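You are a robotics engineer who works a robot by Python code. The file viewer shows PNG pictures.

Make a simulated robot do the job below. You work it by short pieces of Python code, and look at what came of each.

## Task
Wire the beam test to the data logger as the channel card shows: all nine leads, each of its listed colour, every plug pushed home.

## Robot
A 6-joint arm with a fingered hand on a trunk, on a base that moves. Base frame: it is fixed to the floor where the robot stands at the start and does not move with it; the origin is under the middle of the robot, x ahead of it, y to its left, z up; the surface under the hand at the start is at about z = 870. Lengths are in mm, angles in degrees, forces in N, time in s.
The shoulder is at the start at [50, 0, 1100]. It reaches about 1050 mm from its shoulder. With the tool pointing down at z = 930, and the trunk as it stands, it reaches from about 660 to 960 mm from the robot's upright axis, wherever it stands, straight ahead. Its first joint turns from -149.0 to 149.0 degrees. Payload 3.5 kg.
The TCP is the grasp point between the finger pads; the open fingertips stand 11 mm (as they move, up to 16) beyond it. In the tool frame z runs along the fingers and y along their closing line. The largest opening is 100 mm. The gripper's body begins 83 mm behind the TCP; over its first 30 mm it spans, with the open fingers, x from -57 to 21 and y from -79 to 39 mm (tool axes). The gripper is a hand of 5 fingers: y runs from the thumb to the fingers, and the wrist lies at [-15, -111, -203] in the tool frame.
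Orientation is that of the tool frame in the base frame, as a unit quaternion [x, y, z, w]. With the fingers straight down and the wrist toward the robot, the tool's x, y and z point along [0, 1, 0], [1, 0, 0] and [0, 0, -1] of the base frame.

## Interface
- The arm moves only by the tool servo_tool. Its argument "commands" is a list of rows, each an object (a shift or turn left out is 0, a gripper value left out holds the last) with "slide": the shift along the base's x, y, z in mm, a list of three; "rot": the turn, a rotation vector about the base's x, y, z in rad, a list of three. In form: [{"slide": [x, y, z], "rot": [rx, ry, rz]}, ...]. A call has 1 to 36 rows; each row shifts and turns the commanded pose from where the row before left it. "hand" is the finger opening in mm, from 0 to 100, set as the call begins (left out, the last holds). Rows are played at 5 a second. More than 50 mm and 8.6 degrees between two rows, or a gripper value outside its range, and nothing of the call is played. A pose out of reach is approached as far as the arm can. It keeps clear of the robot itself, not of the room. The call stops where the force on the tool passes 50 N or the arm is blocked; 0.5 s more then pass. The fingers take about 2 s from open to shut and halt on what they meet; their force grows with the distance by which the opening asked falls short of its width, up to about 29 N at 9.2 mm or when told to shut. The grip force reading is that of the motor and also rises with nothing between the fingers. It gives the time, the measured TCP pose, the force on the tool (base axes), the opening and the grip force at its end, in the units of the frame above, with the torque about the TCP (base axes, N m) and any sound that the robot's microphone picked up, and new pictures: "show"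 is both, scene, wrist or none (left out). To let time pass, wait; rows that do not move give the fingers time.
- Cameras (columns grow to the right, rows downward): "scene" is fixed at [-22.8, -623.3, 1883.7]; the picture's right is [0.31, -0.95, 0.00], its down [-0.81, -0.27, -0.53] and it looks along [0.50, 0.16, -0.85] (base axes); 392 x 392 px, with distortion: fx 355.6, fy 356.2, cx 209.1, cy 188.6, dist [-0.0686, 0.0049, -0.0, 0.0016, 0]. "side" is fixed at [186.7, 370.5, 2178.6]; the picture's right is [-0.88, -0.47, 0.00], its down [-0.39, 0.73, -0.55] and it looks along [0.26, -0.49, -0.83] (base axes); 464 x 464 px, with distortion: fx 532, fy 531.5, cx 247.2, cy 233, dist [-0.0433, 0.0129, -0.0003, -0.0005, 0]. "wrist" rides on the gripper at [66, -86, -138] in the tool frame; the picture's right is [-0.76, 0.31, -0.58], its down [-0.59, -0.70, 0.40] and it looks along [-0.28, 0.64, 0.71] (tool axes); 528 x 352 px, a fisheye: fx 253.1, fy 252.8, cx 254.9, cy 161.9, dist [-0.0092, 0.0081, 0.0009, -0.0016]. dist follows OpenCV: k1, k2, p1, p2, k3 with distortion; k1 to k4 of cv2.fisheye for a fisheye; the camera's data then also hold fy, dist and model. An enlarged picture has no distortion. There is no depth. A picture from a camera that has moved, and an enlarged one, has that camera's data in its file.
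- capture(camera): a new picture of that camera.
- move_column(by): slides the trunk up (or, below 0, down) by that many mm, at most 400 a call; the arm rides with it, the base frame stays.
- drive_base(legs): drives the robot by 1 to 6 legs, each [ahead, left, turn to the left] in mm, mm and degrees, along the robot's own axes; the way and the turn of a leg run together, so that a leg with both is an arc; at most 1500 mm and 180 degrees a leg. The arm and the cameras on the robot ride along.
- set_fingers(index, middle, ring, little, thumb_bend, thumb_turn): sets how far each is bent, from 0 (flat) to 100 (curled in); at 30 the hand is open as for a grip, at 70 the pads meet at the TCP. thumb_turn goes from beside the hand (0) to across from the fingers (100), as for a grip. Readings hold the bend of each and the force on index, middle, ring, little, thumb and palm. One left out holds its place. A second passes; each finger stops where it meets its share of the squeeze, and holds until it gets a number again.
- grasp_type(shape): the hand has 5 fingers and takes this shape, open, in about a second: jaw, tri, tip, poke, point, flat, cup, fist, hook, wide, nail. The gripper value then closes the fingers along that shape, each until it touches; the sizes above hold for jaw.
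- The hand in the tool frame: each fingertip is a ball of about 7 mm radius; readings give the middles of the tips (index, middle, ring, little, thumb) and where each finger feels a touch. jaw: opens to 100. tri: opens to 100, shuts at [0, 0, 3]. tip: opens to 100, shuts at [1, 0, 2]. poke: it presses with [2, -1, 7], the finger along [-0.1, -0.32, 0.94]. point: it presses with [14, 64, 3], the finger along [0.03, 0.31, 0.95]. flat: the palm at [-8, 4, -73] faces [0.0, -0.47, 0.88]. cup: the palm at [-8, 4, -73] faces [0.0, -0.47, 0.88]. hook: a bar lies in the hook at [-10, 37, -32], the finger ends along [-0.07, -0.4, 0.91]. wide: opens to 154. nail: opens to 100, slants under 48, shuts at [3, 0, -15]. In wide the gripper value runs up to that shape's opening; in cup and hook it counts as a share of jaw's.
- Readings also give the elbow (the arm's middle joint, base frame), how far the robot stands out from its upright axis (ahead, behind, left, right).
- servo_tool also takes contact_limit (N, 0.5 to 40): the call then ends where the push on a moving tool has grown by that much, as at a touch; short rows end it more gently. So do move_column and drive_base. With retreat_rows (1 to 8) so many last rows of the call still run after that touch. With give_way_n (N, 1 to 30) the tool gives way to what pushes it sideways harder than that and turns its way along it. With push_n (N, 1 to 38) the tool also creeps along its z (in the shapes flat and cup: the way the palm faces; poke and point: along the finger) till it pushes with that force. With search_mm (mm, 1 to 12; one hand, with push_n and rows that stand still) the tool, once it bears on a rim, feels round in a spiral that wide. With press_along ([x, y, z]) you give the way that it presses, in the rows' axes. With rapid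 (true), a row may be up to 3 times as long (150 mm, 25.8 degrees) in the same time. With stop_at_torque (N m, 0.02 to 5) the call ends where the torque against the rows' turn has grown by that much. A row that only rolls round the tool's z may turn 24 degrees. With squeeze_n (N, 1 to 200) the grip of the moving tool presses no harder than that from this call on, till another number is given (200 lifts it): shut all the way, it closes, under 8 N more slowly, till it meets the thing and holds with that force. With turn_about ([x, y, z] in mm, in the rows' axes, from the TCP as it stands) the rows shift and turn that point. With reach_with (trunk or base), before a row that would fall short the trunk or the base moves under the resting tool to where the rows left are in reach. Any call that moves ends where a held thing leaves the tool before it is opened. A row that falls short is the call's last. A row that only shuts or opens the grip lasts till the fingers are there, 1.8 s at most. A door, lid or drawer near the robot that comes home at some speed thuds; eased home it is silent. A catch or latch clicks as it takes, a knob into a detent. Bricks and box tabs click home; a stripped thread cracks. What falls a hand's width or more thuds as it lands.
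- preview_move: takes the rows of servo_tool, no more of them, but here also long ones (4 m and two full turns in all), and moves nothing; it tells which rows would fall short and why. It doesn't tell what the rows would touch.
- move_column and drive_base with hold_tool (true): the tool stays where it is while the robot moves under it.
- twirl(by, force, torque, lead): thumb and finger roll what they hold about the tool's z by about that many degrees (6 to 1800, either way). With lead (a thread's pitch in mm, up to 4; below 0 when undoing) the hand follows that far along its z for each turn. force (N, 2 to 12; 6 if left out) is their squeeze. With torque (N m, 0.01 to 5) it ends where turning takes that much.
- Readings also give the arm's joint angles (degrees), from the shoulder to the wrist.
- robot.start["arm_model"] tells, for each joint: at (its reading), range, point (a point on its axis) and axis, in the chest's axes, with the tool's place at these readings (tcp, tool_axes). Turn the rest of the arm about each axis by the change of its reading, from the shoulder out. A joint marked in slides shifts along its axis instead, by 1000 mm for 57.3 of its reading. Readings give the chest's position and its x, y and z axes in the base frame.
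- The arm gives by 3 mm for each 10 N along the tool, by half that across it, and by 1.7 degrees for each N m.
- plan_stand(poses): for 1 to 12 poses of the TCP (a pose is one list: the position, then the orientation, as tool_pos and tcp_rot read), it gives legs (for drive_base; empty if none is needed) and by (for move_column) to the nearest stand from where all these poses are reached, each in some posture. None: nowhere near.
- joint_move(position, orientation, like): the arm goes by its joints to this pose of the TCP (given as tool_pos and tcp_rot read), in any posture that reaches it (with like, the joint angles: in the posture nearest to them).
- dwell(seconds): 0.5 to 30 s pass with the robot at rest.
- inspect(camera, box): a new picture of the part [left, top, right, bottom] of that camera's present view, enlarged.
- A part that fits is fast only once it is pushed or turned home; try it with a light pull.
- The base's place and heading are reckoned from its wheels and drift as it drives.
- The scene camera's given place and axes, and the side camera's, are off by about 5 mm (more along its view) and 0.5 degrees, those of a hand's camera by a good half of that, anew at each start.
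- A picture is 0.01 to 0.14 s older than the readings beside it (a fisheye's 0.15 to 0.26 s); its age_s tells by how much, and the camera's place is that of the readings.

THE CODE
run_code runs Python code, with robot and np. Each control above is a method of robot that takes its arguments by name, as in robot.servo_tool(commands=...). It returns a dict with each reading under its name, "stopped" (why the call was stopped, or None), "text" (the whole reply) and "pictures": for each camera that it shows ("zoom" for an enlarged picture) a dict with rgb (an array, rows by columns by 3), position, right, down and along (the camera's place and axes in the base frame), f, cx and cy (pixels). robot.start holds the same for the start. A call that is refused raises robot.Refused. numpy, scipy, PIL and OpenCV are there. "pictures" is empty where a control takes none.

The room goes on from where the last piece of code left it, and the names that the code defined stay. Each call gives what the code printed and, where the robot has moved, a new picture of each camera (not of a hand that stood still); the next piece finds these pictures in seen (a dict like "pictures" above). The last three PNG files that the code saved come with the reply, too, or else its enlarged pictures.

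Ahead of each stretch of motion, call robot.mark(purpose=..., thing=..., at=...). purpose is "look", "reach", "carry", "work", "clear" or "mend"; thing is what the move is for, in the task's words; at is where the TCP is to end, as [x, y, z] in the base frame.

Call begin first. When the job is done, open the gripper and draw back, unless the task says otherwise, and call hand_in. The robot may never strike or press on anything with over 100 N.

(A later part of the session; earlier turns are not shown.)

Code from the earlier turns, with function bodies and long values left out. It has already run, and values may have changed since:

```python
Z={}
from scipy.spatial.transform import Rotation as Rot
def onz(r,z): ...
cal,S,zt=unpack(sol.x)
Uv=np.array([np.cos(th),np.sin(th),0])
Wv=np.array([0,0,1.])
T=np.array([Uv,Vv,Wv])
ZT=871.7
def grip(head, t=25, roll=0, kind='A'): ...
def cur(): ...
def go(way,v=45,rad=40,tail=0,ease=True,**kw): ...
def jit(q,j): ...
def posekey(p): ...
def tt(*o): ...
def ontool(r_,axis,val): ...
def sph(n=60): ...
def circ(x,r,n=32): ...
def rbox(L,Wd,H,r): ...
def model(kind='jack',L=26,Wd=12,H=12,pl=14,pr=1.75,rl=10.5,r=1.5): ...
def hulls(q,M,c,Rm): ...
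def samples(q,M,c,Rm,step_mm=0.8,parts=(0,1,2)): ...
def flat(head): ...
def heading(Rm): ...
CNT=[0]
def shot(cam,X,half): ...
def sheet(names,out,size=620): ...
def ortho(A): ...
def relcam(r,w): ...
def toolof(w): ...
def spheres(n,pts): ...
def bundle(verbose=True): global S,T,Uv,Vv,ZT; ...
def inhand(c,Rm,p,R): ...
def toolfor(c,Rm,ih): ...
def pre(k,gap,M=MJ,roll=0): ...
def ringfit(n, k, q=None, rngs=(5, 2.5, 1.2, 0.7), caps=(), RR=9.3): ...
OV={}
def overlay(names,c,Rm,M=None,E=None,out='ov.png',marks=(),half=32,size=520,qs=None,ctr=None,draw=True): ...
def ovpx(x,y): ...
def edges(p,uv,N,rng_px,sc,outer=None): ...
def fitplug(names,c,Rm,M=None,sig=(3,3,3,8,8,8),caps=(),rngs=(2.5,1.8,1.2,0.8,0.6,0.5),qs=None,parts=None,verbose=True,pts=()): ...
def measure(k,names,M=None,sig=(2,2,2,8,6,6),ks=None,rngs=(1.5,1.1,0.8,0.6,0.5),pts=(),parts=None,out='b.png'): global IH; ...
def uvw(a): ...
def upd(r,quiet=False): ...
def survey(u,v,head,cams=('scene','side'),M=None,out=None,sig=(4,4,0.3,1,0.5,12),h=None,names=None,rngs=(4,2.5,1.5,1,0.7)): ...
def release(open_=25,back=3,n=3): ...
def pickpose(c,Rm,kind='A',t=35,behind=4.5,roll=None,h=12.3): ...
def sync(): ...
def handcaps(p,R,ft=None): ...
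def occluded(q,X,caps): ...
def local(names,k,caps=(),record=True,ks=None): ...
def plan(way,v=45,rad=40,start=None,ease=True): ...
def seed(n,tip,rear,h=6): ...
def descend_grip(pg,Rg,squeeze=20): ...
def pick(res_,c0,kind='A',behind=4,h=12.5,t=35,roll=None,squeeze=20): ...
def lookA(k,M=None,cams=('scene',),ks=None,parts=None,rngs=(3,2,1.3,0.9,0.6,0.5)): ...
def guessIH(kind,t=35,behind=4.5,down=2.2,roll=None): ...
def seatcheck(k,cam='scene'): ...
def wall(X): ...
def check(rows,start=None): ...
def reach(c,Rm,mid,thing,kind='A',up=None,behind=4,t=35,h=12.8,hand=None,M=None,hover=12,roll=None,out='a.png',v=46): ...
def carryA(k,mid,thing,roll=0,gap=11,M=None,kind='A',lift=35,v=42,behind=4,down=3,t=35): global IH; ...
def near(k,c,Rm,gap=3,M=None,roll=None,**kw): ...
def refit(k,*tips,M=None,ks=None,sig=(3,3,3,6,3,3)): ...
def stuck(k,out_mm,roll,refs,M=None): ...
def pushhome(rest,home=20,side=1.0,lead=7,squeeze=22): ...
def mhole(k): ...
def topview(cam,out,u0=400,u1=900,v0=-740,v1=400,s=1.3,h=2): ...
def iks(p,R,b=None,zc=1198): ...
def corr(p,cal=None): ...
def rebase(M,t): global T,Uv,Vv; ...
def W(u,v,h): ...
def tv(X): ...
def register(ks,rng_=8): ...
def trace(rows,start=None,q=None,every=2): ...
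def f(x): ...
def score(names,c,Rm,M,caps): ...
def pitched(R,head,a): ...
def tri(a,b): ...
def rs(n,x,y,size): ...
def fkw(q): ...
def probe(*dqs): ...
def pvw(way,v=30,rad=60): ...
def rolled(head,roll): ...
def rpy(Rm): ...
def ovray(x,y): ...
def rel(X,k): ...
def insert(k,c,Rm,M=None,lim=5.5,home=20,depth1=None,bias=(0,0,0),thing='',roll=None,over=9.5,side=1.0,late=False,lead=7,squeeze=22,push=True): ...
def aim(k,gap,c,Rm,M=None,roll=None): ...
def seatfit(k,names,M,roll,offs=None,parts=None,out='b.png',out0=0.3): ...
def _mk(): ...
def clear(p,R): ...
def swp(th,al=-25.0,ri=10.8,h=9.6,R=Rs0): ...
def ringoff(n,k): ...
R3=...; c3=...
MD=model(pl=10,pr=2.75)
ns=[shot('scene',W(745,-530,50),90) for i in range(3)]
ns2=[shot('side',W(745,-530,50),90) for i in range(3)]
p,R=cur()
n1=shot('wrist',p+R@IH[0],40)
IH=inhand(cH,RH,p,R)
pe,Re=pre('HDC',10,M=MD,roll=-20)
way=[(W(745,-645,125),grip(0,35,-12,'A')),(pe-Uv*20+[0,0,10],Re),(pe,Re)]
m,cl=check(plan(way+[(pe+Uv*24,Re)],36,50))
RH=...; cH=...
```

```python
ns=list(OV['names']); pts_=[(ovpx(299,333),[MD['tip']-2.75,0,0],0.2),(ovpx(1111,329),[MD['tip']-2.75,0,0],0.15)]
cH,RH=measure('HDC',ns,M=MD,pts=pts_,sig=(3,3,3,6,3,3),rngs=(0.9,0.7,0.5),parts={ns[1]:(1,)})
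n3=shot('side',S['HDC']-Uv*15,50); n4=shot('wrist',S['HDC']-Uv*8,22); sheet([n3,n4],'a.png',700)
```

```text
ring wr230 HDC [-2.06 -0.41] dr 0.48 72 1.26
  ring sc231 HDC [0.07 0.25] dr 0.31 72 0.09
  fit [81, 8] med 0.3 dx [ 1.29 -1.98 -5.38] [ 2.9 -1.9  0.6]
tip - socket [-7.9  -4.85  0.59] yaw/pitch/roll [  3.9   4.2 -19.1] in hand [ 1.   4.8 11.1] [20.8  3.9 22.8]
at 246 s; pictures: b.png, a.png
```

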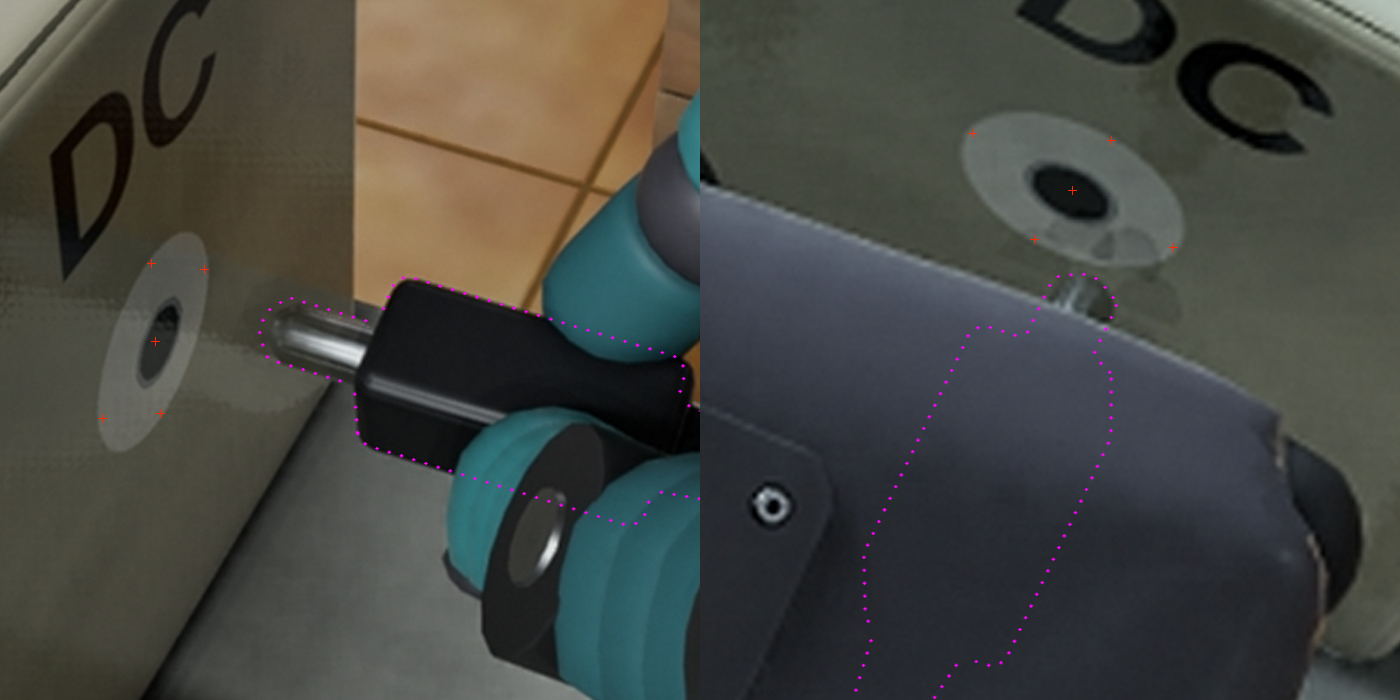

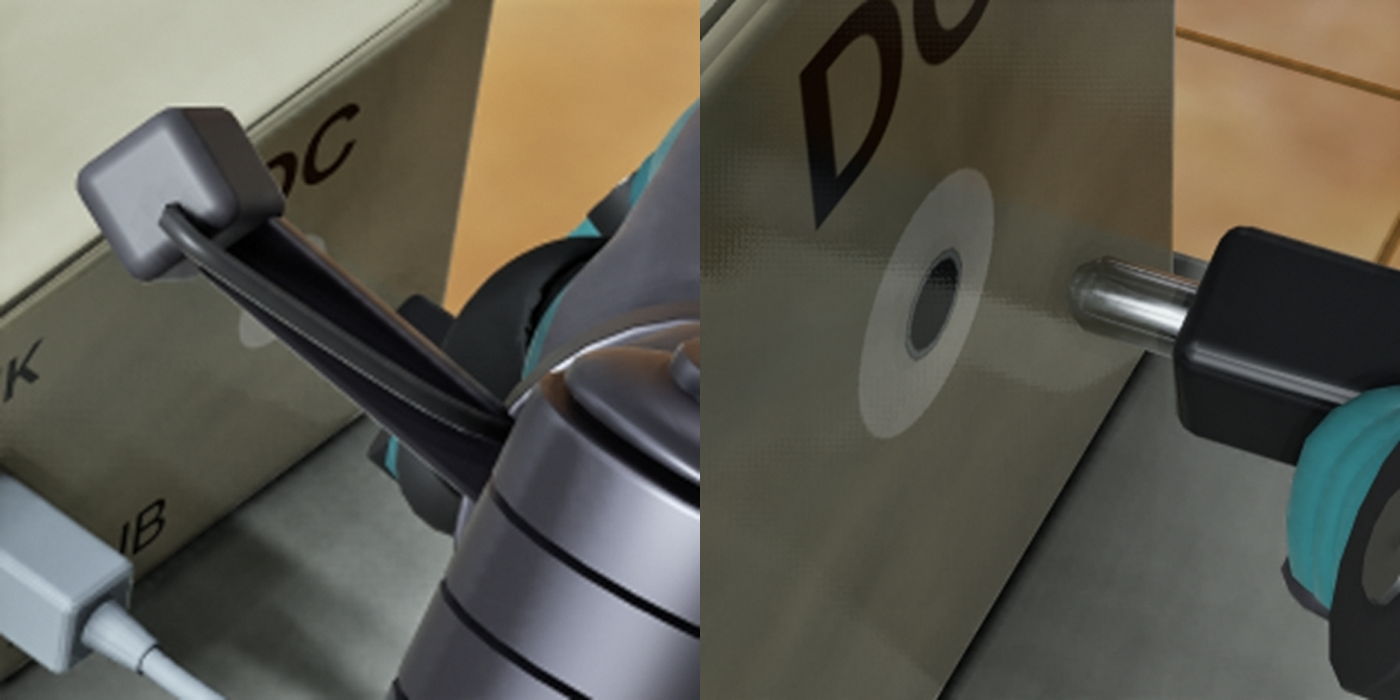

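```python
def setang(c,Rm,M,yaw,pitch):
    tip=c+Rm[:,0]*M['tip']; R2=flat(yaw)@Rot.from_euler('YX',[-pitch,rpy(Rm)[2]],degrees=True).as_matrix(); return tip-R2[:,0]*M['tip'],R2
c2,R2=setang(cH,RH,MD,2.8,3.0)
r=insert('HDC',c2,R2,M=MD,thing='black plug, push into HUB DC',bias=(0,-0.1,0.15),side=2.0,over=10)
print(r['touch']); mhole('HDC'); _=seatcheck('HDC')
```

```text
t 248.1 stop  uvh [ 812.9 -662.3   51. ] F [-4.  -0.6  0.8] open 6.3 grip 20.1 ff [18.9, 0.0, 0.0, 0.1, 18.7, 0.1] q [28.0, 79.0, 13.0, -56.0, -51.0, 116.0] chest 1198.0
[0.6, 12.8, 2.4] [0.0, -7.7, 2.6]
t 249.7 stop  uvh [ 822.1 -660.4   53. ] F [-15.6   1.5   0.3] open 6.4 grip 22.0 ff [20.6, 0.0, 0.1, 0.1, 20.7, 0.0] q [26.0, 79.0, 14.0, -58.0, -58.0, 122.0] chest 1198.4
  >> heard: snap
[1.5, 14.7, 2.9] [-3.0, -6.4, 1.9] [0.05, 0.02, -0.13]
[[0.6, 10.6, 3.3], None, None, None, [-2.3, -1.2, 1.9]]
   F [-15.6   1.5   0.3] M at hole [ 32. -75. -53.]
   cam-read [ 1.   1.4 -0.6]
at 250 s; pictures: scene, wrist, side, a.png
```

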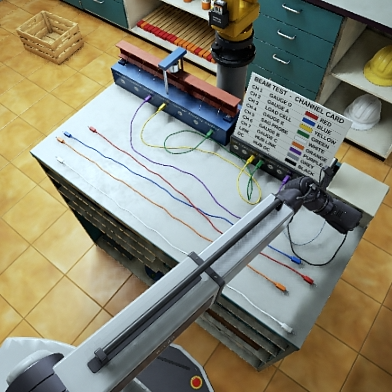

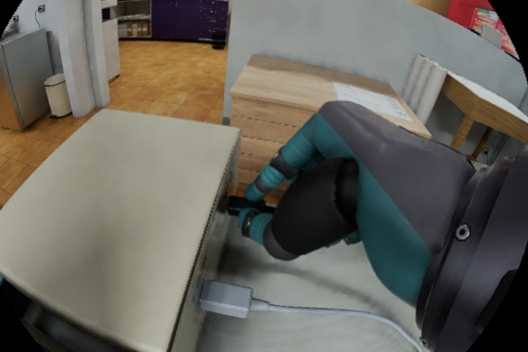

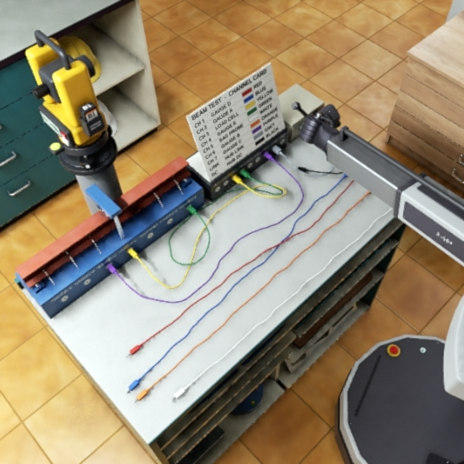

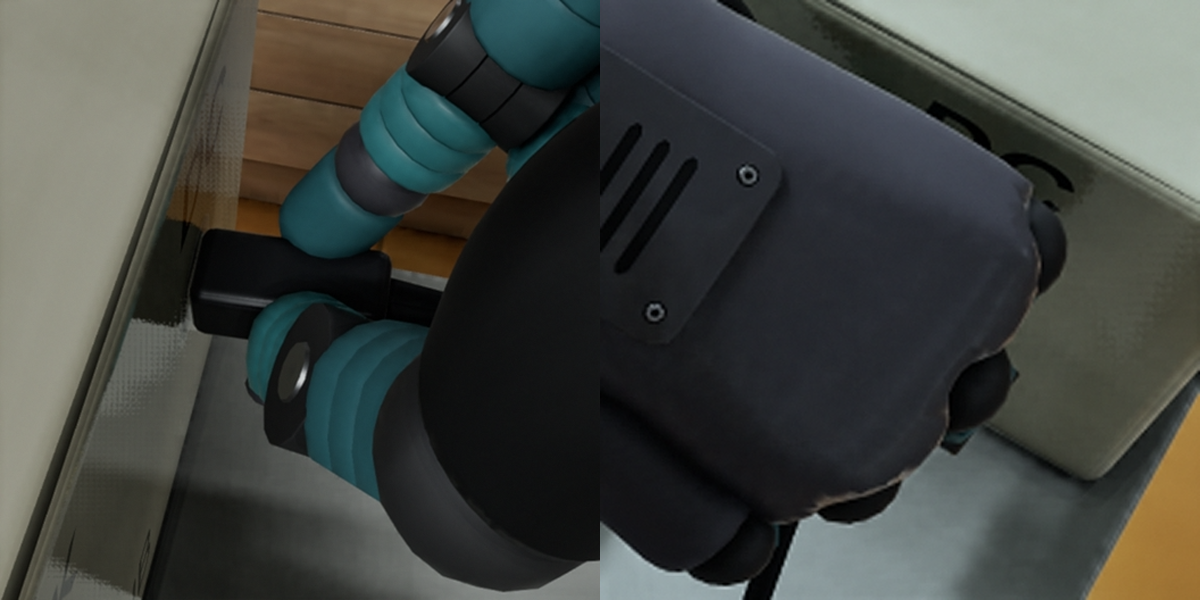

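```python
n1=shot('wrist',S['HDC']-Uv*5,20); im=np.clip((Z[n1]['rgb']/255.)**0.6*330,0,255).astype(np.uint8); Z[n1]['rgb']=im
n2=shot('side',W(765,-520,6),70); n3=shot('wrist',W(765,-520,6),60); sheet([n1,n2,n3],'a.png',560)
```

```text
at 250 s; pictures: a.png
```

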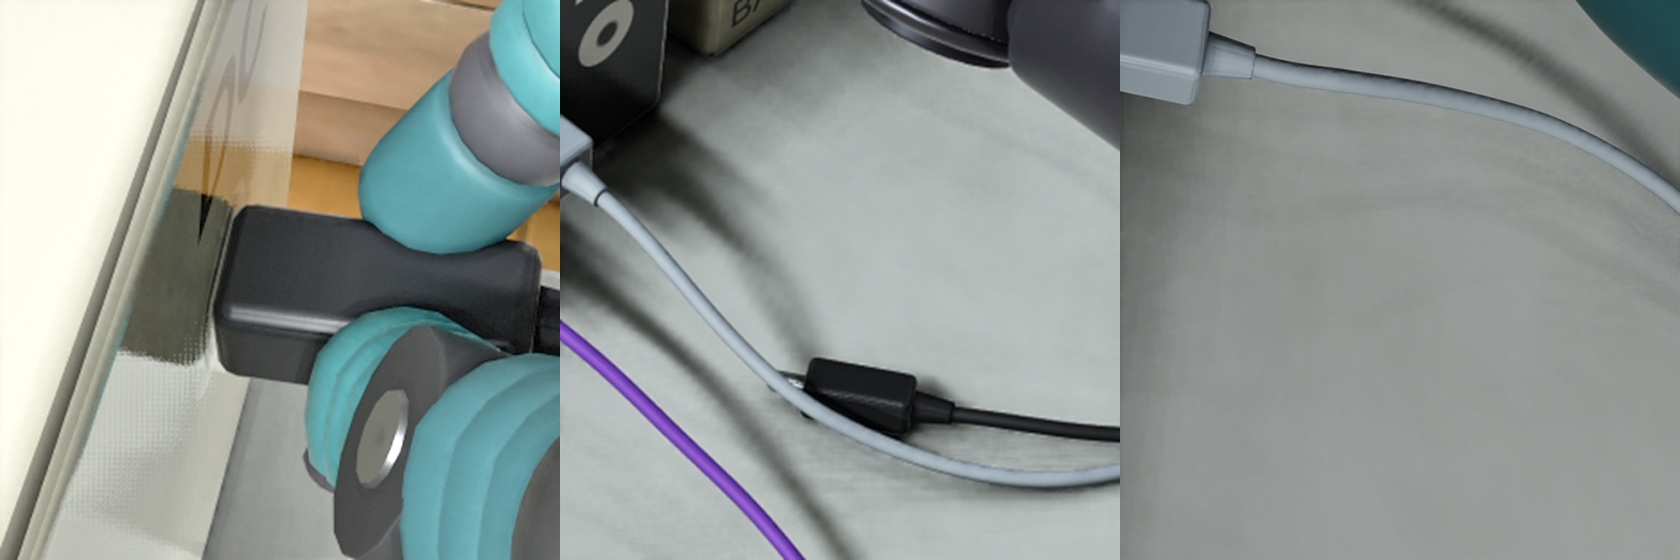

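```python
a_=onz(rs(n2,212,379,560),ZT+6); b_=onz(rs(n2,392,412,560),ZT+6); d=T@(a_-b_); hd=np.degrees(np.arctan2(d[1],d[0])); print(tv(a_),tv(b_),hd)
cK,RK=survey(*tv((a_+b_)/2)[:2],hd,names=[n2],M=MD,out='a.png',sig=(3,3,0.3,3,0.5,6))
for t in (33,36):
    pg,Rg=pickpose(cK,RK,'B',t=t,behind=4,h=13); print(iks(pg,Rg)[:1],clear(pg,Rg))
n5=shot('side',W(740,-520,10),140); n6=shot('scene',W(740,-520,10),140); sheet([n5,n6],'b.png',760)
```

```text
[ 754.43 -483.4     6.  ] [ 716.43 -507.57    6.  ] 32.45358782923054
  fit [160] med 0.29 dx [ 0.74  0.63 -0.01] [-2.3  0.  -0.4]
plug [ 735.7 -494.6    6. ] [32.1 -0.  -2.3]
[([37.0, 80.0, 15.0, 44.0, -92.0, -157.0], 15.2)] [77, 59, 86, 69, 29, 62, 89, 107, 113, 97, 103]
[([37.0, 79.0, 14.0, 46.0, -92.0, -159.0], 13.0)] [70, 57, 85, 69, 28, 59, 92, 106, 120, 105, 98]
at 250 s; pictures: a.png, b.png
```

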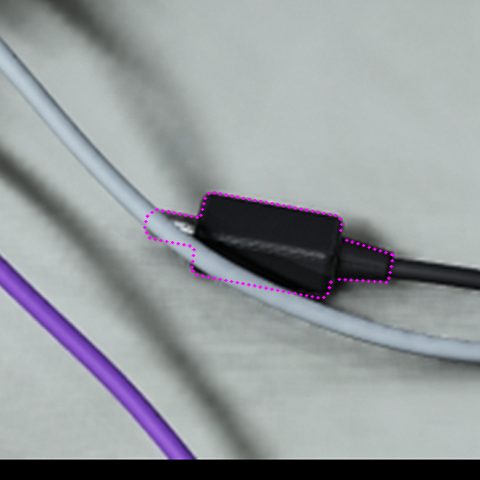

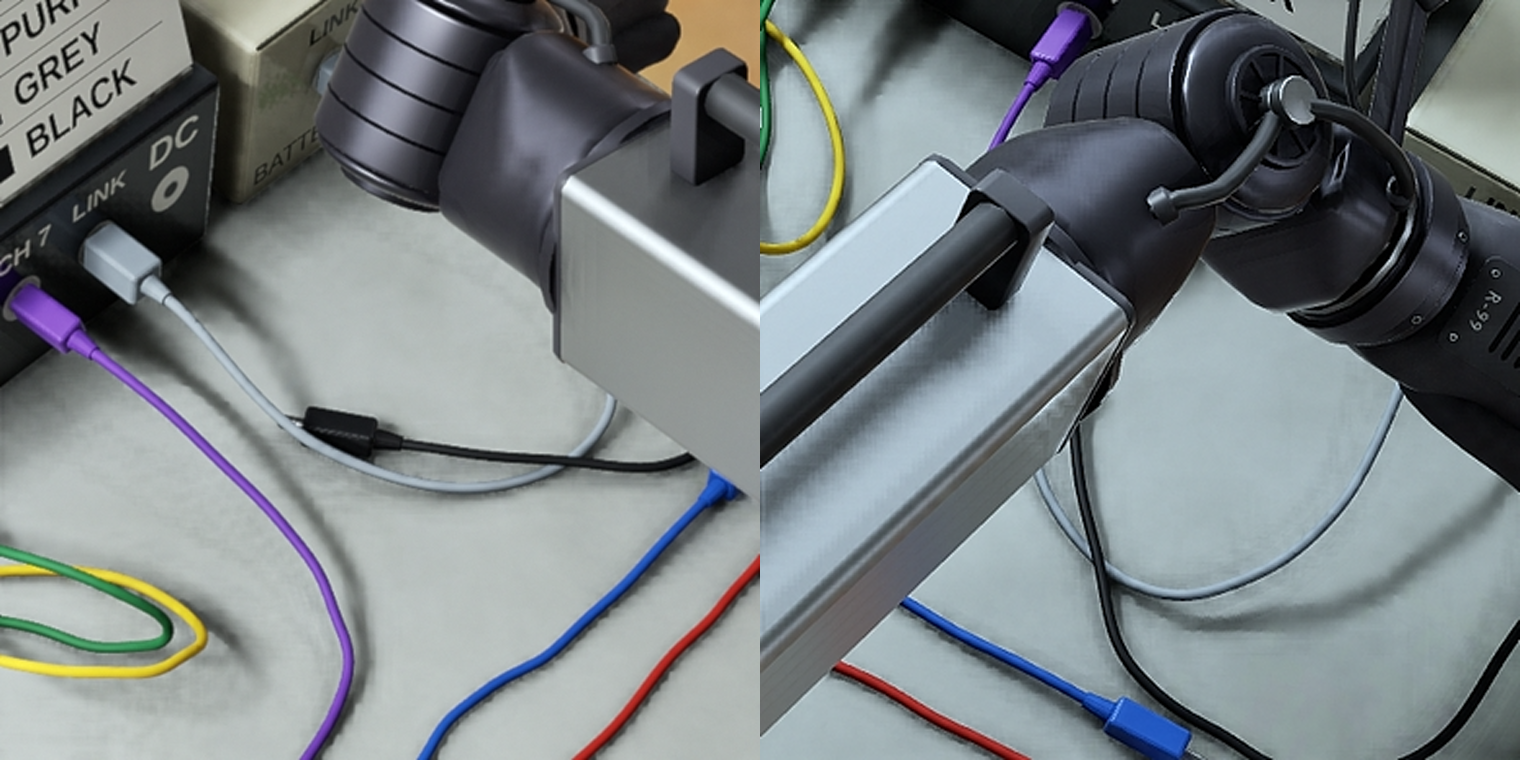

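```python
print([ (n,tv(Z[n]['position']).round()) for n in list(Z)[-1:]]); print(CNT)
# earlier pair that shows the grey loop from both fixed cameras
cand=[n for n in Z if n[:2] in('sc','si') and n[2:].isdigit() and 210<int(n[2:])<222]; print(cand)
fK=flat(32.1)
for xy in [(255,388),(283,417),(300,435),(330,456),(355,468),(380,477),(410,484),(440,487),(490,486),(530,478)]:
    print(xy,[(fK.T@(onz(rs(n5,*xy,760),ZT+h)-cK))[:2].round(1).tolist() for h in (2.5,7,12)])
```

```text
[('sc240', array([ 171., -599., 1014.]))]
[240]
['sc211', 'si212', 'sc213', 'si214', 'sc215', 'si216', 'sc217', 'sc218', 'si219', 'sc220', 'sc221']
(255, 388) [[34.7, -17.0], [34.2, -13.0], [33.8, -8.7]]
(283, 417) [[21.9, -5.6], [21.5, -1.7], [21.1, 2.6]]
(300, 435) [[14.1, 1.4], [13.8, 5.3], [13.4, 9.6]]
(330, 456) [[1.5, 8.7], [1.2, 12.5], [0.9, 16.8]]
(355, 468) [[-8.4, 12.1], [-8.7, 15.9], [-9.0, 20.2]]
(380, 477) [[-18.1, 14.1], [-18.4, 17.9], [-18.6, 22.2]]
(410, 484) [[-29.4, 14.7], [-29.6, 18.6], [-29.8, 22.8]]
(440, 487) [[-40.3, 13.5], [-40.5, 17.3], [-40.7, 21.6]]
(490, 486) [[-58.0, 8.6], [-58.1, 12.4], [-58.2, 16.7]]
(530, 478) [[-71.6, 1.3], [-71.6, 5.1], [-71.7, 9.4]]
at 250 s; pictures: none, as the robot has not moved
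```

```python
from scipy.interpolate import splprep,splev
def curve3(na,pa,sa,nb,pb,sb):
    tb,_=splprep(np.array(pb,float).T,s=0,k=3); B_=np.array(splev(np.linspace(0,1,300),tb)).T; rb=[rs(nb,x,y,sb) for x,y in B_]; out=[]
    for xy in pa:
        o,d=rs(na,*xy,sa); ds=[abs((ob-o)@np.cross(d,db))/np.linalg.norm(np.cross(d,db)) for ob,db in rb]; i=int(np.argmin(ds)); out.append((tri((o,d),rb[i]),ds[i]))
    return out
for X,e_ in curve3(n5,[(215,345),(255,388),(283,417),(300,435),(330,456),(355,468),(380,477),(410,484),(440,487)],760,'sc218',[(257,210),(229,268),(200,320),(181,365),(172,420),(171,470),(180,525),(200,575),(235,620),(280,645)],700):
    print(tv(X).round(1),(fK.T@(X-cK))[:2].round(1),round(e_,2))
```

```text
[ 780.2 -472.    35.9] [49.7 -4.6] 0.28
[ 760.4 -473.2   27.6] [32.3  4.9] 0.13
[ 747.3 -474.8   21.3] [20.3 10.6] 0.27
[ 740.  -476.8   15.7] [13.1 12.8] 0.11
[ 729.  -481.8    9.2] [ 1.1 14.4] 0.03
[ 720.5 -486.5    5.9] [-8.6 15. ] 0.1
[ 712.3 -491.3    3.8] [-18.1  15.2] 0.17
[ 703.1 -498.     2. ] [-29.4  14.4] 0.22
[ 694.6 -504.9    2. ] [-40.3  13.1] 0.07
at 250 s; pictures: none, as the robot has not moved
```

```python
r=release(24,back=5)
Rg=grip(32.1,35,-3,'B'); IX=np.array([0.8,19.3,3.3])
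def ixp(s,lat,h,c=None,F_=None): 
    c=cK if c is None else c; F_=fK if F_ is None else F_
    X=c+F_@np.array([s,lat,0.]); X[2]=ZT+h; return X-Rg@IX
p,R=cur()
way=[(p+Wv*45-Uv*18,R),(W(770,-625,125),grip(70,15,0,'A')),(W(760,-565,110),grip(145,-12,0,'A')),(ixp(17,-2,62),Rg),(ixp(17,-2,32),Rg)]
rows=plan(way,48,50); m,cl=check(rows); print(len(rows)); _=trace(rows,every=5)
if m>1 and cl>3 and pvw(way,48,50):
    robot.mark(purpose='reach',thing='black lead, loose plug',at=ixp(-4,18,9.5).tolist())
    r=go(way,v=48,rad=50,tail=1); p,R=sync(); print(r['fingertips'][0],r['fingertips'][4])
    n1=shot('wrist',cK,50); n2=shot('side',cK,55)
    resK=survey(*tv(cK)[:2],32,names=[n1],out='a.png',rngs=(3,2,1.2,0.8,0.6),M=MD,sig=(4,4,1.5,2,0.5,8)); sheet([n1,n2],'b.png',700)
```

```text
t 251.1 stop  uvh [ 824.2 -660.6   51.1] F [-0.   0.4 -0.1] open 20.5 grip 0.0 ff [0.0, 0.0, 0.0, 0.0, 0.1, 0.1] q [26.0, 79.0, 14.0, -58.0, -58.0, 122.0] chest 1197.3
   check margin (10.9, 33, [37.0, 82.0, 16.0, 45.0, -93.0, -156.0]) clear (30.2, 0, 4)
34
0 [ 820. -661.   62.] [26.4, 79.8, 13.6, -57.5, -57.7, 121.5] 18.9
5 [ 792. -647.  107.] [31.5, 84.3, 9.8, -35.9, -41.7, 79.2] 32.0
10 [ 776. -627.  118.] [38.4, 88.1, 10.4, 10.6, -47.0, 8.6] 30.0
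15 [ 766. -601.  119.] [39.8, 88.6, 11.3, 28.8, -56.9, -40.1] 26.8
20 [ 762. -570.  109.] [38.3, 88.5, 12.4, 34.9, -68.5, -80.3] 23.2
25 [ 760. -536.   89.] [38.4, 86.0, 13.5, 44.8, -81.0, -121.3] 19.1
30 [ 760. -510.   66.] [37.4, 83.9, 15.8, 45.5, -95.1, -155.2] 11.3
33 [ 760. -504.   36.] [37.0, 81.6, 15.9, 45.4, -93.2, -156.5] 10.9
   preview: every row is in reach
t 258.3 stop  uvh [ 762.1 -504.3   34.8] F [-1.1 -0.4  0.3] open 25.2 grip 0.1 ff [0.1, 0.0, 0.0, 0.1, 0.0, 0.1] q [37.0, 82.0, 16.0, 45.0, -93.0, -156.0] chest 1197.4
   err [ 1.9 -0.2 -1.4] [-0.28 -0.22 -0.27]
   cam-read [-0.3  1.2  0.7]
[0.6, 18.5, 3.9] [-0.9, -20.3, 1.9]
  fit [108] med 0.22 dx [ 1.2   1.18 -1.64] [0.8 0.2 0.1]
plug [ 736.1 -492.9    4.4] [32.1 -0.2  0.8]
at 258 s; pictures: scene, wrist, side, a.png, b.png
```

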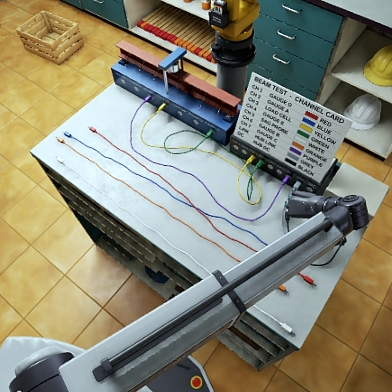

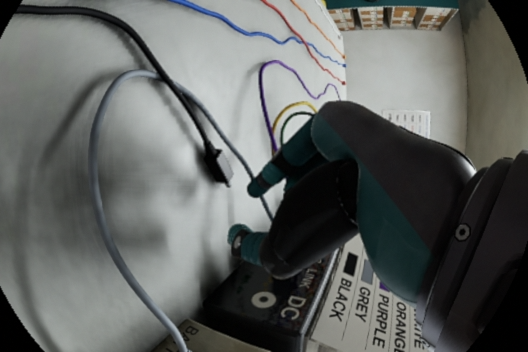

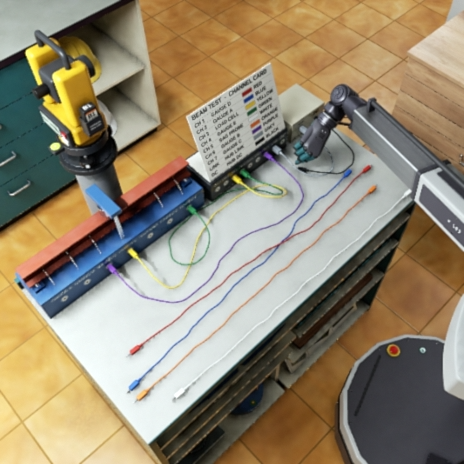

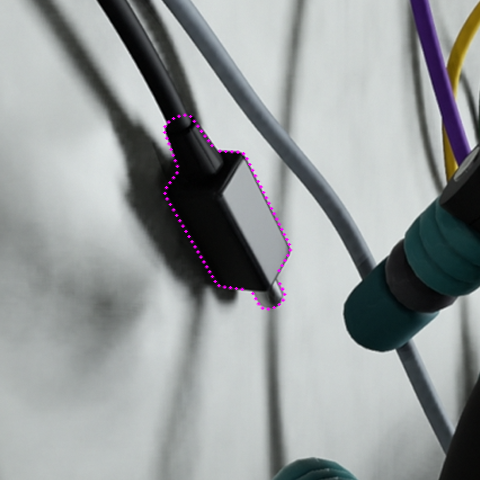

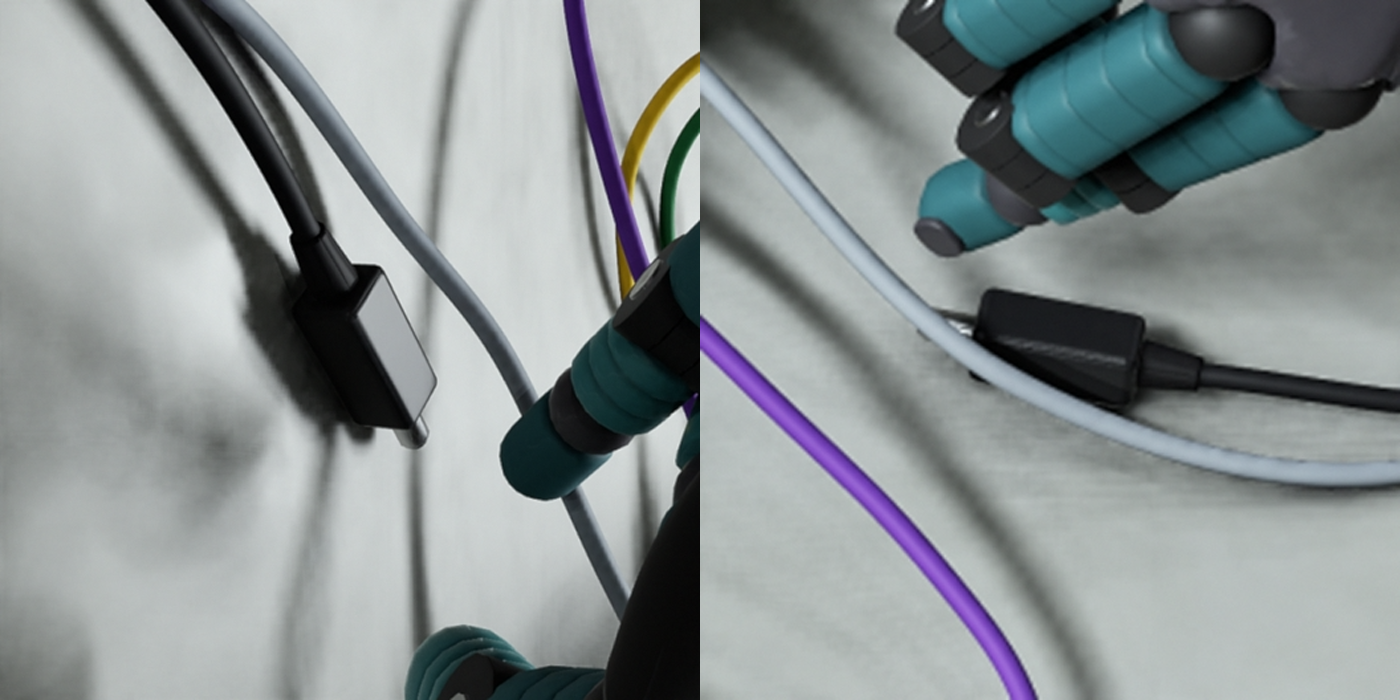

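```python
cK2=W(735.5,-494.8,6); IX=np.array([0.6,18.5,3.9])
way=[(ixp(21,0,21,cK2),Rg),(ixp(20,10,20,cK2),Rg),(ixp(15,18.5,17.5,cK2),Rg),(ixp(5,18.5,13,cK2),Rg),(ixp(-4,18,9.6,cK2),Rg)]
print(tv(way[-1][0]))
r=go(way,v=6,rad=4,tail=1,contact_limit=2.5); p,R=sync(); print(r['touch'])
n1=shot('wrist',cK,45); n2=shot('side',cK,55); sheet([n1,n2],'b.png',700)
c3,R3,_=fitplug([n1],cK2,RK,M=MD,sig=(3,3,0.5,2,0.5,6),rngs=(3,2,1.2,0.8,0.6),caps=handcaps(p,R)); print(tv(c3),rpy(R3),inhand(c3,R3,p,R)[0])
```

```text
[ 730.79 -498.1    14.1 ]
t 261.0 stop  uvh [ 729.1 -498.5   15.2] F [ 0.3 -0.1  0.5] open 24.9 grip 0.1 ff [0.0, 0.0, 0.0, 0.1, 0.0, 0.0] q [38.0, 80.0, 14.0, 45.0, -92.0, -158.0] chest 1197.4
   err [-1.7 -0.4  1.1] [ 0.2   0.13 -0.2 ]
   cam-read [ 1.1 -0.   0.7]
Traceback (most recent call last):
  File "code159", line 4, in <module>
    r=go(way,v=6,rad=4,tail=1,contact_limit=2.5); p,R=sync(); print(r['touch'])
                                                                    ~^^^^^^^^^
KeyError: 'touch'
at 261 s; pictures: scene, wrist, side
```

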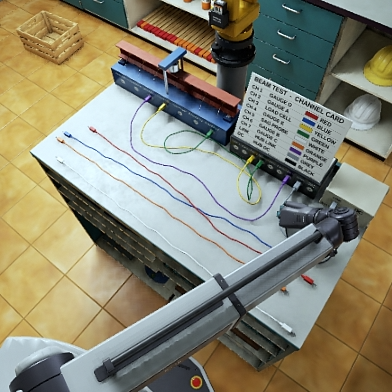

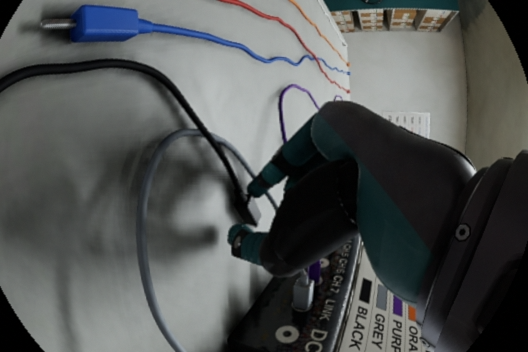

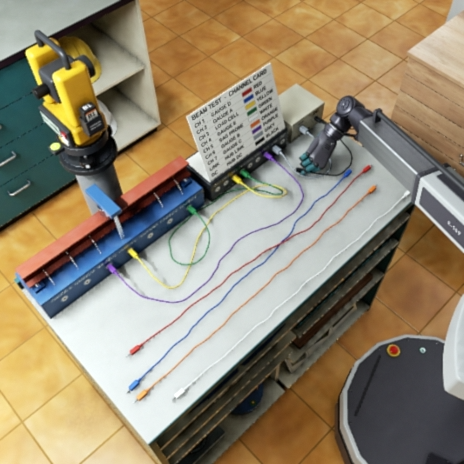

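```python
p,R=cur(); n1=shot('wrist',cK,45); n2=shot('side',cK,55); sheet([n1,n2],'b.png',700)
c3,R3,_=fitplug([n1],cK2,RK,M=MD,sig=(3,3,0.5,2,0.5,6),rngs=(3,2,1.2,0.8,0.6),caps=handcaps(p,R)); print(tv(c3),rpy(R3),inhand(c3,R3,p,R)[0]); overlay([n1,n2],c3,R3,MD,out='a.png',size=600,half=35)
```

```text
fit [69] med 0.44 dx [-3.31 -1.51 -0.1 ] [ 0.1 -0.2  1.3]
[ 733.5  -497.84    5.96] [33.4  0.2 -2.2] [ 3.11 -0.63 10.04]
at 261 s; pictures: b.png, a.png
```

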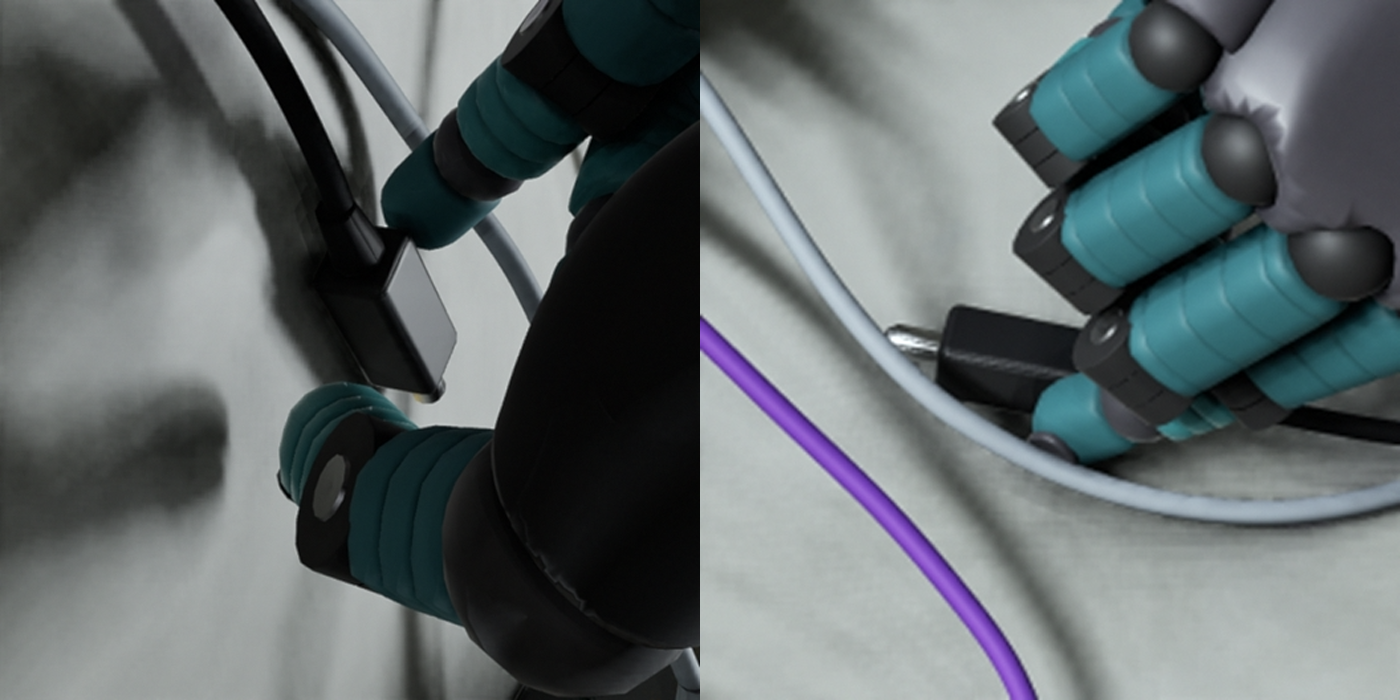

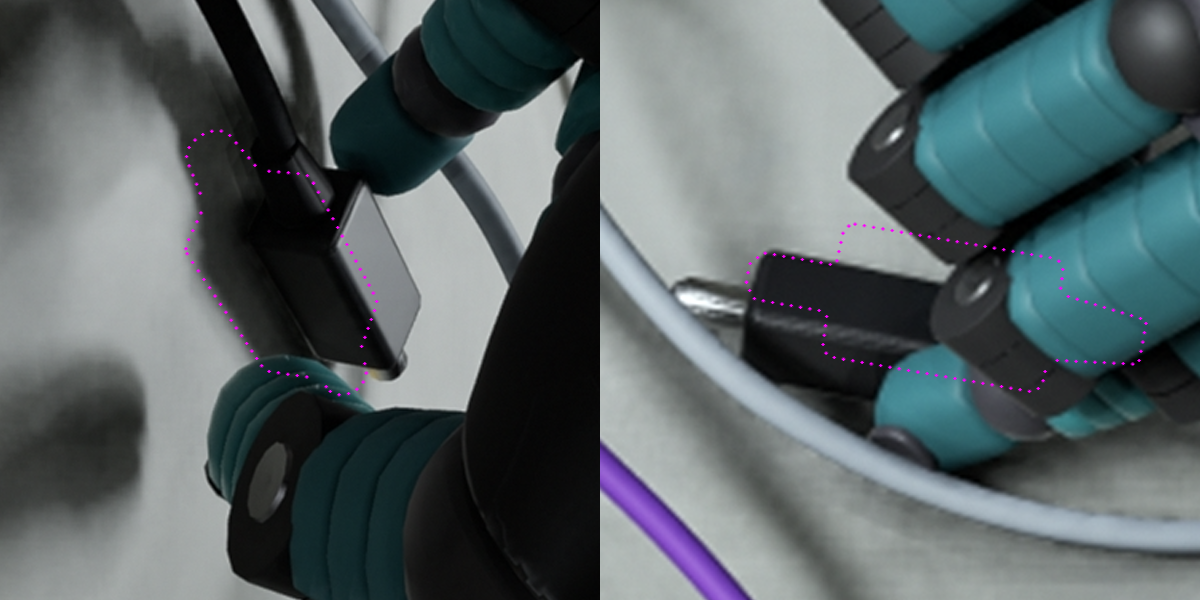

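```python
a_=onz(rs(n2,187,338,700),ZT+6); c0=a_-flat(33)[:,0]*23
c3,R3,_=fitplug([n2],c0,flat(33),M=MD,sig=(2,2,0.3,2,0.5,5),rngs=(2,1.2,0.8,0.6),caps=handcaps(p,R)); print(tv(c3),rpy(R3),inhand(c3,R3,p,R)[0])
c4,R4,_=fitplug([n1],c3+[0,0,0.5],R3,M=MD,sig=(2,2,1,2,0.5,3),rngs=(2,1.2,0.8,0.6),caps=handcaps(p,R)); print(tv(c4),rpy(R4),inhand(c4,R4,p,R)[0])
overlay([n1,n2],c4,R4,MD,out='a.png',size=600,half=35)
pg,Rg2=pickpose(c4,R4,'B',t=35,behind=4,h=tv(c4)[2]+7); print(flat(33).T@(pg-p))
```

```text
fit [108] med 0.41 dx [ 0.67  0.93 -0.03] [-1.4  0.1 -2.2]
[ 737.07 -487.86    5.97] [30.8 -0.1 -1.4] [-3.87  5.96 14.53]
  fit [79] med 0.29 dx [ 0.9   1.21 -0.25] [0.6 0.2 1.7]
[ 737.23 -486.37    6.18] [32.6 -0.3 -0.7] [-4.79  7.13 14.83]
[ 7.67  5.87 -2.74]
at 261 s; pictures: a.png
```

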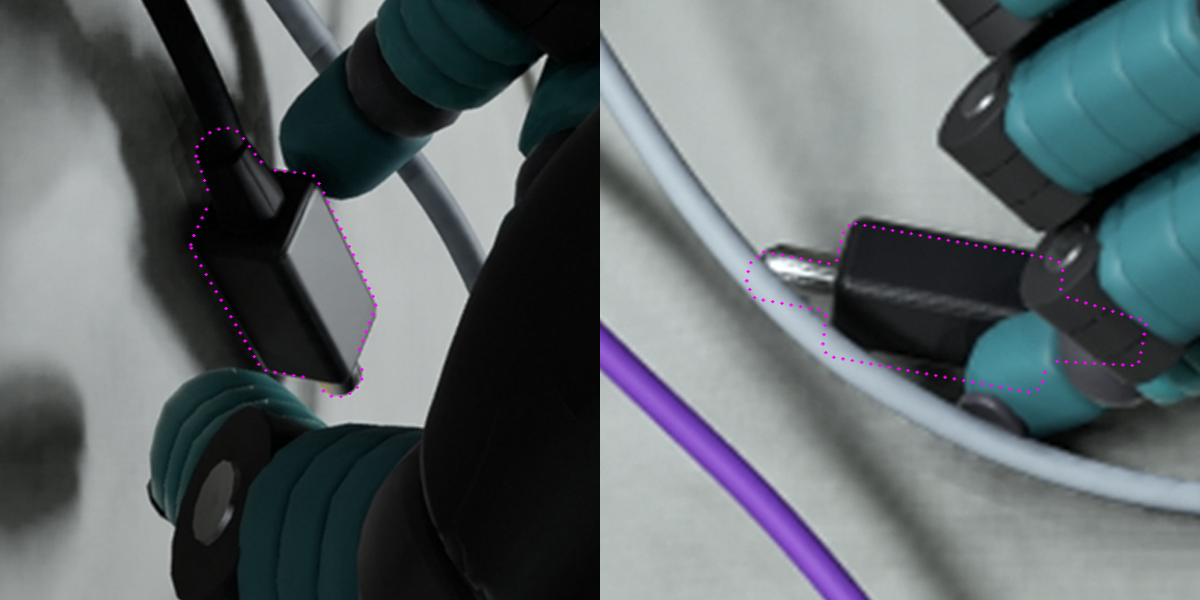

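```python
pg=p+flat(32)@np.array([7.0,4.8,-2.5])
r=go([(p+flat(32)@np.array([2,3.5,-0.5]),R),(pg,R)],v=4,rad=2,ease=False,contact_limit=2.0)
r=upd(robot.servo_tool(commands=[{'slide':[0,0,0]}],hand=0,squeeze_n=20)); print(r.get('touch'),r['fingertips'][0],r['fingertips'][4])
p,R=sync(); IH=guessIH('B',t=35,behind=4,down=3); n1=shot('wrist',p,45); n2=shot('side',p,55)
cH,RH,_=fitplug([n1],p+R@IH[0],R@IH[1],M=MD,sig=(2,2,2,4,3,4),rngs=(3,2,1.2,0.8,0.6),caps=handcaps(p,R)); print(inhand(cH,RH,p,R)[0],IH[0],rpy(RH)); overlay([n1,n2],cH,RH,MD,out='a.png',size=640,half=35)
```

```text
t 262.0 stop  uvh [ 732.8 -490.3   11.4] F [ 0.  -0.1  0.5] open 24.9 grip 0.1 ff [0.1, 0.0, 0.1, 0.0, 0.1, 0.1] q [37.0, 79.0, 14.0, 46.0, -91.0, -158.0] chest 1197.4
   err [-0.8  0.5 -2. ] [0.13 0.18 0.09]
t 263.7 stop  uvh [ 732.6 -490.5   11.4] F [ 0.1  0.3 -0.5] open 9.0 grip 8.9 ff [9.0, 0.0, 0.0, 0.0, 9.1, 0.0] q [37.0, 79.0, 14.0, 46.0, -91.0, -158.0] chest 1197.3
[[0.7, 10.3, 4.2], None, None, None, [-0.1, -1.8, 2.8]] [1.6, 14.7, 3.6] [0.5, -7.4, 2.2]
   cam-read [0.8 0.7 1. ]
  fit [33] med 0.19 dx [ 0.14  0.8  -0.72] [ 0.9  1.4 -3.9]
[-0.23  4.64  8.28] [-0.51  3.81  7.65] [28.  -1.4  0.9]
at 264 s; pictures: scene, wrist, side, a.png
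```

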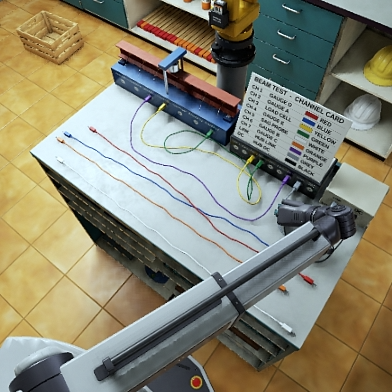

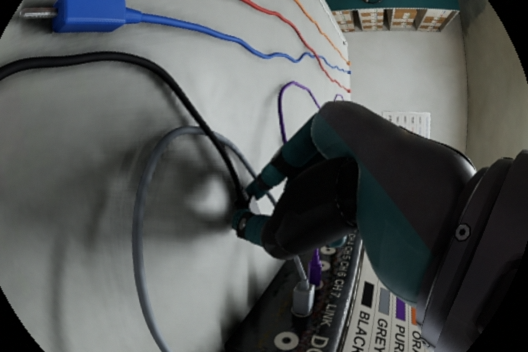

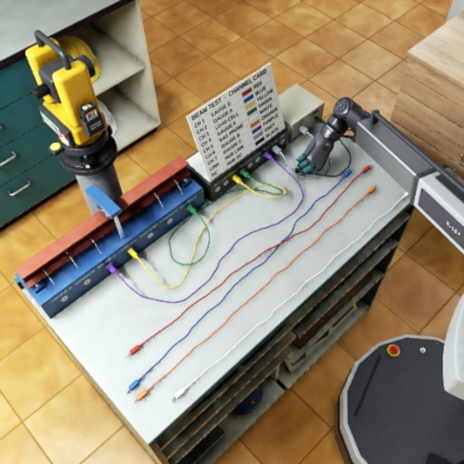

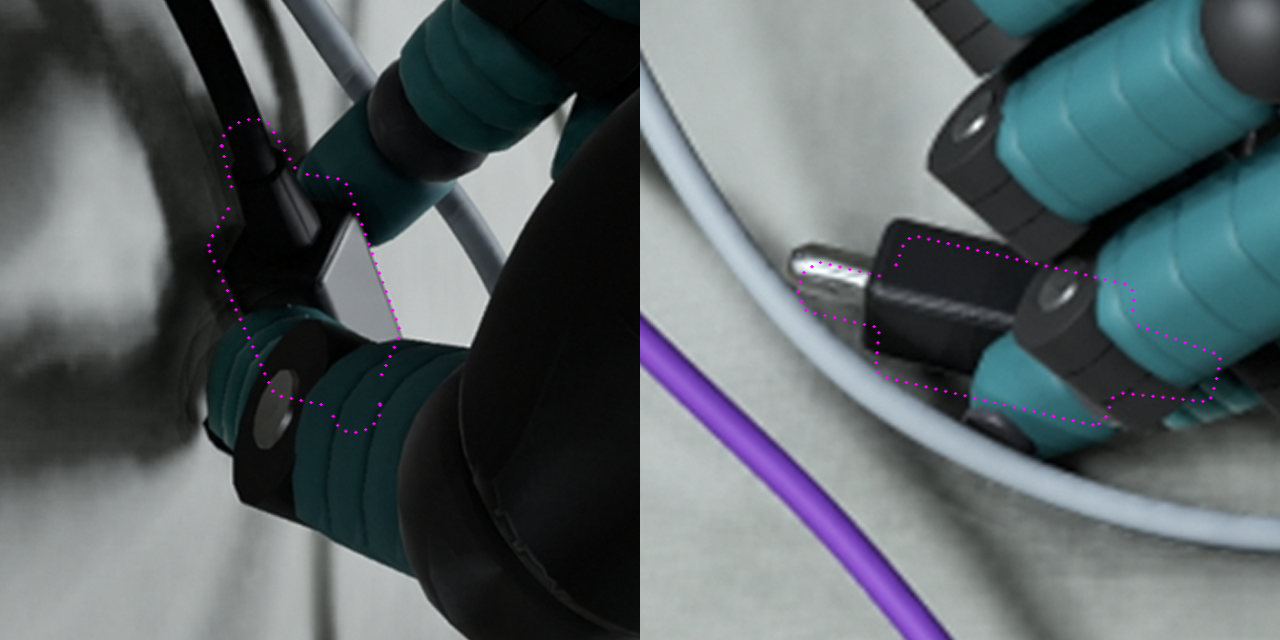

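```python
p,R=cur(); IH=guessIH('B',t=35,behind=6.5,down=3)
pe,Re=pre('DC',10,M=MD,roll=22)
way=[(p+uvw([2,-12,16]),grip(22,35,0,'B')),(pe-Uv*22+[0,0,0],Re),(pe,Re)]
m,cl=check(plan(way+[(pe+Uv*26,Re)],30,25))
if m>1 and cl>3 and pvw(way,30,25):
    robot.mark(purpose='carry',thing='black lead, second plug, to DC',at=pe.tolist())
    r=go(way,v=30,rad=25,tail=1); print(r['fingertips'][0],r['fingertips'][4]); sync(); IH=guessIH('B',t=35,behind=6.5,down=3)
    n1=shot('wrist',S['DC']-Uv*22,55); n3=shot('side',S['DC']-Uv*15,50); sheet([n1,n3],'a.png',700)
```

```text
check margin (8.4, 13, [39.0, 79.0, 17.0, 67.0, -78.0, -133.0]) clear (15.2, 13, 3)
   preview: every row is in reach
t 266.9 stop  uvh [ 799.3 -515.2   50.5] F [ 0.1 -0.4 -0.4] open 16.7 grip 8.9 ff [6.8, 0.1, 0.0, 0.0, 6.7, 0.0] q [40.0, 78.0, 15.0, 67.0, -78.0, -134.0] chest 1197.4
   err [ 0.1 -0.3  0.9] [ 0.37 -0.06  0.18]
[1.6, 14.7, 3.6] [0.7, -7.2, 1.2]
   cam-read [ 0.6  0.7 -2.1]
at 267 s; pictures: scene, wrist, side, a.png
```

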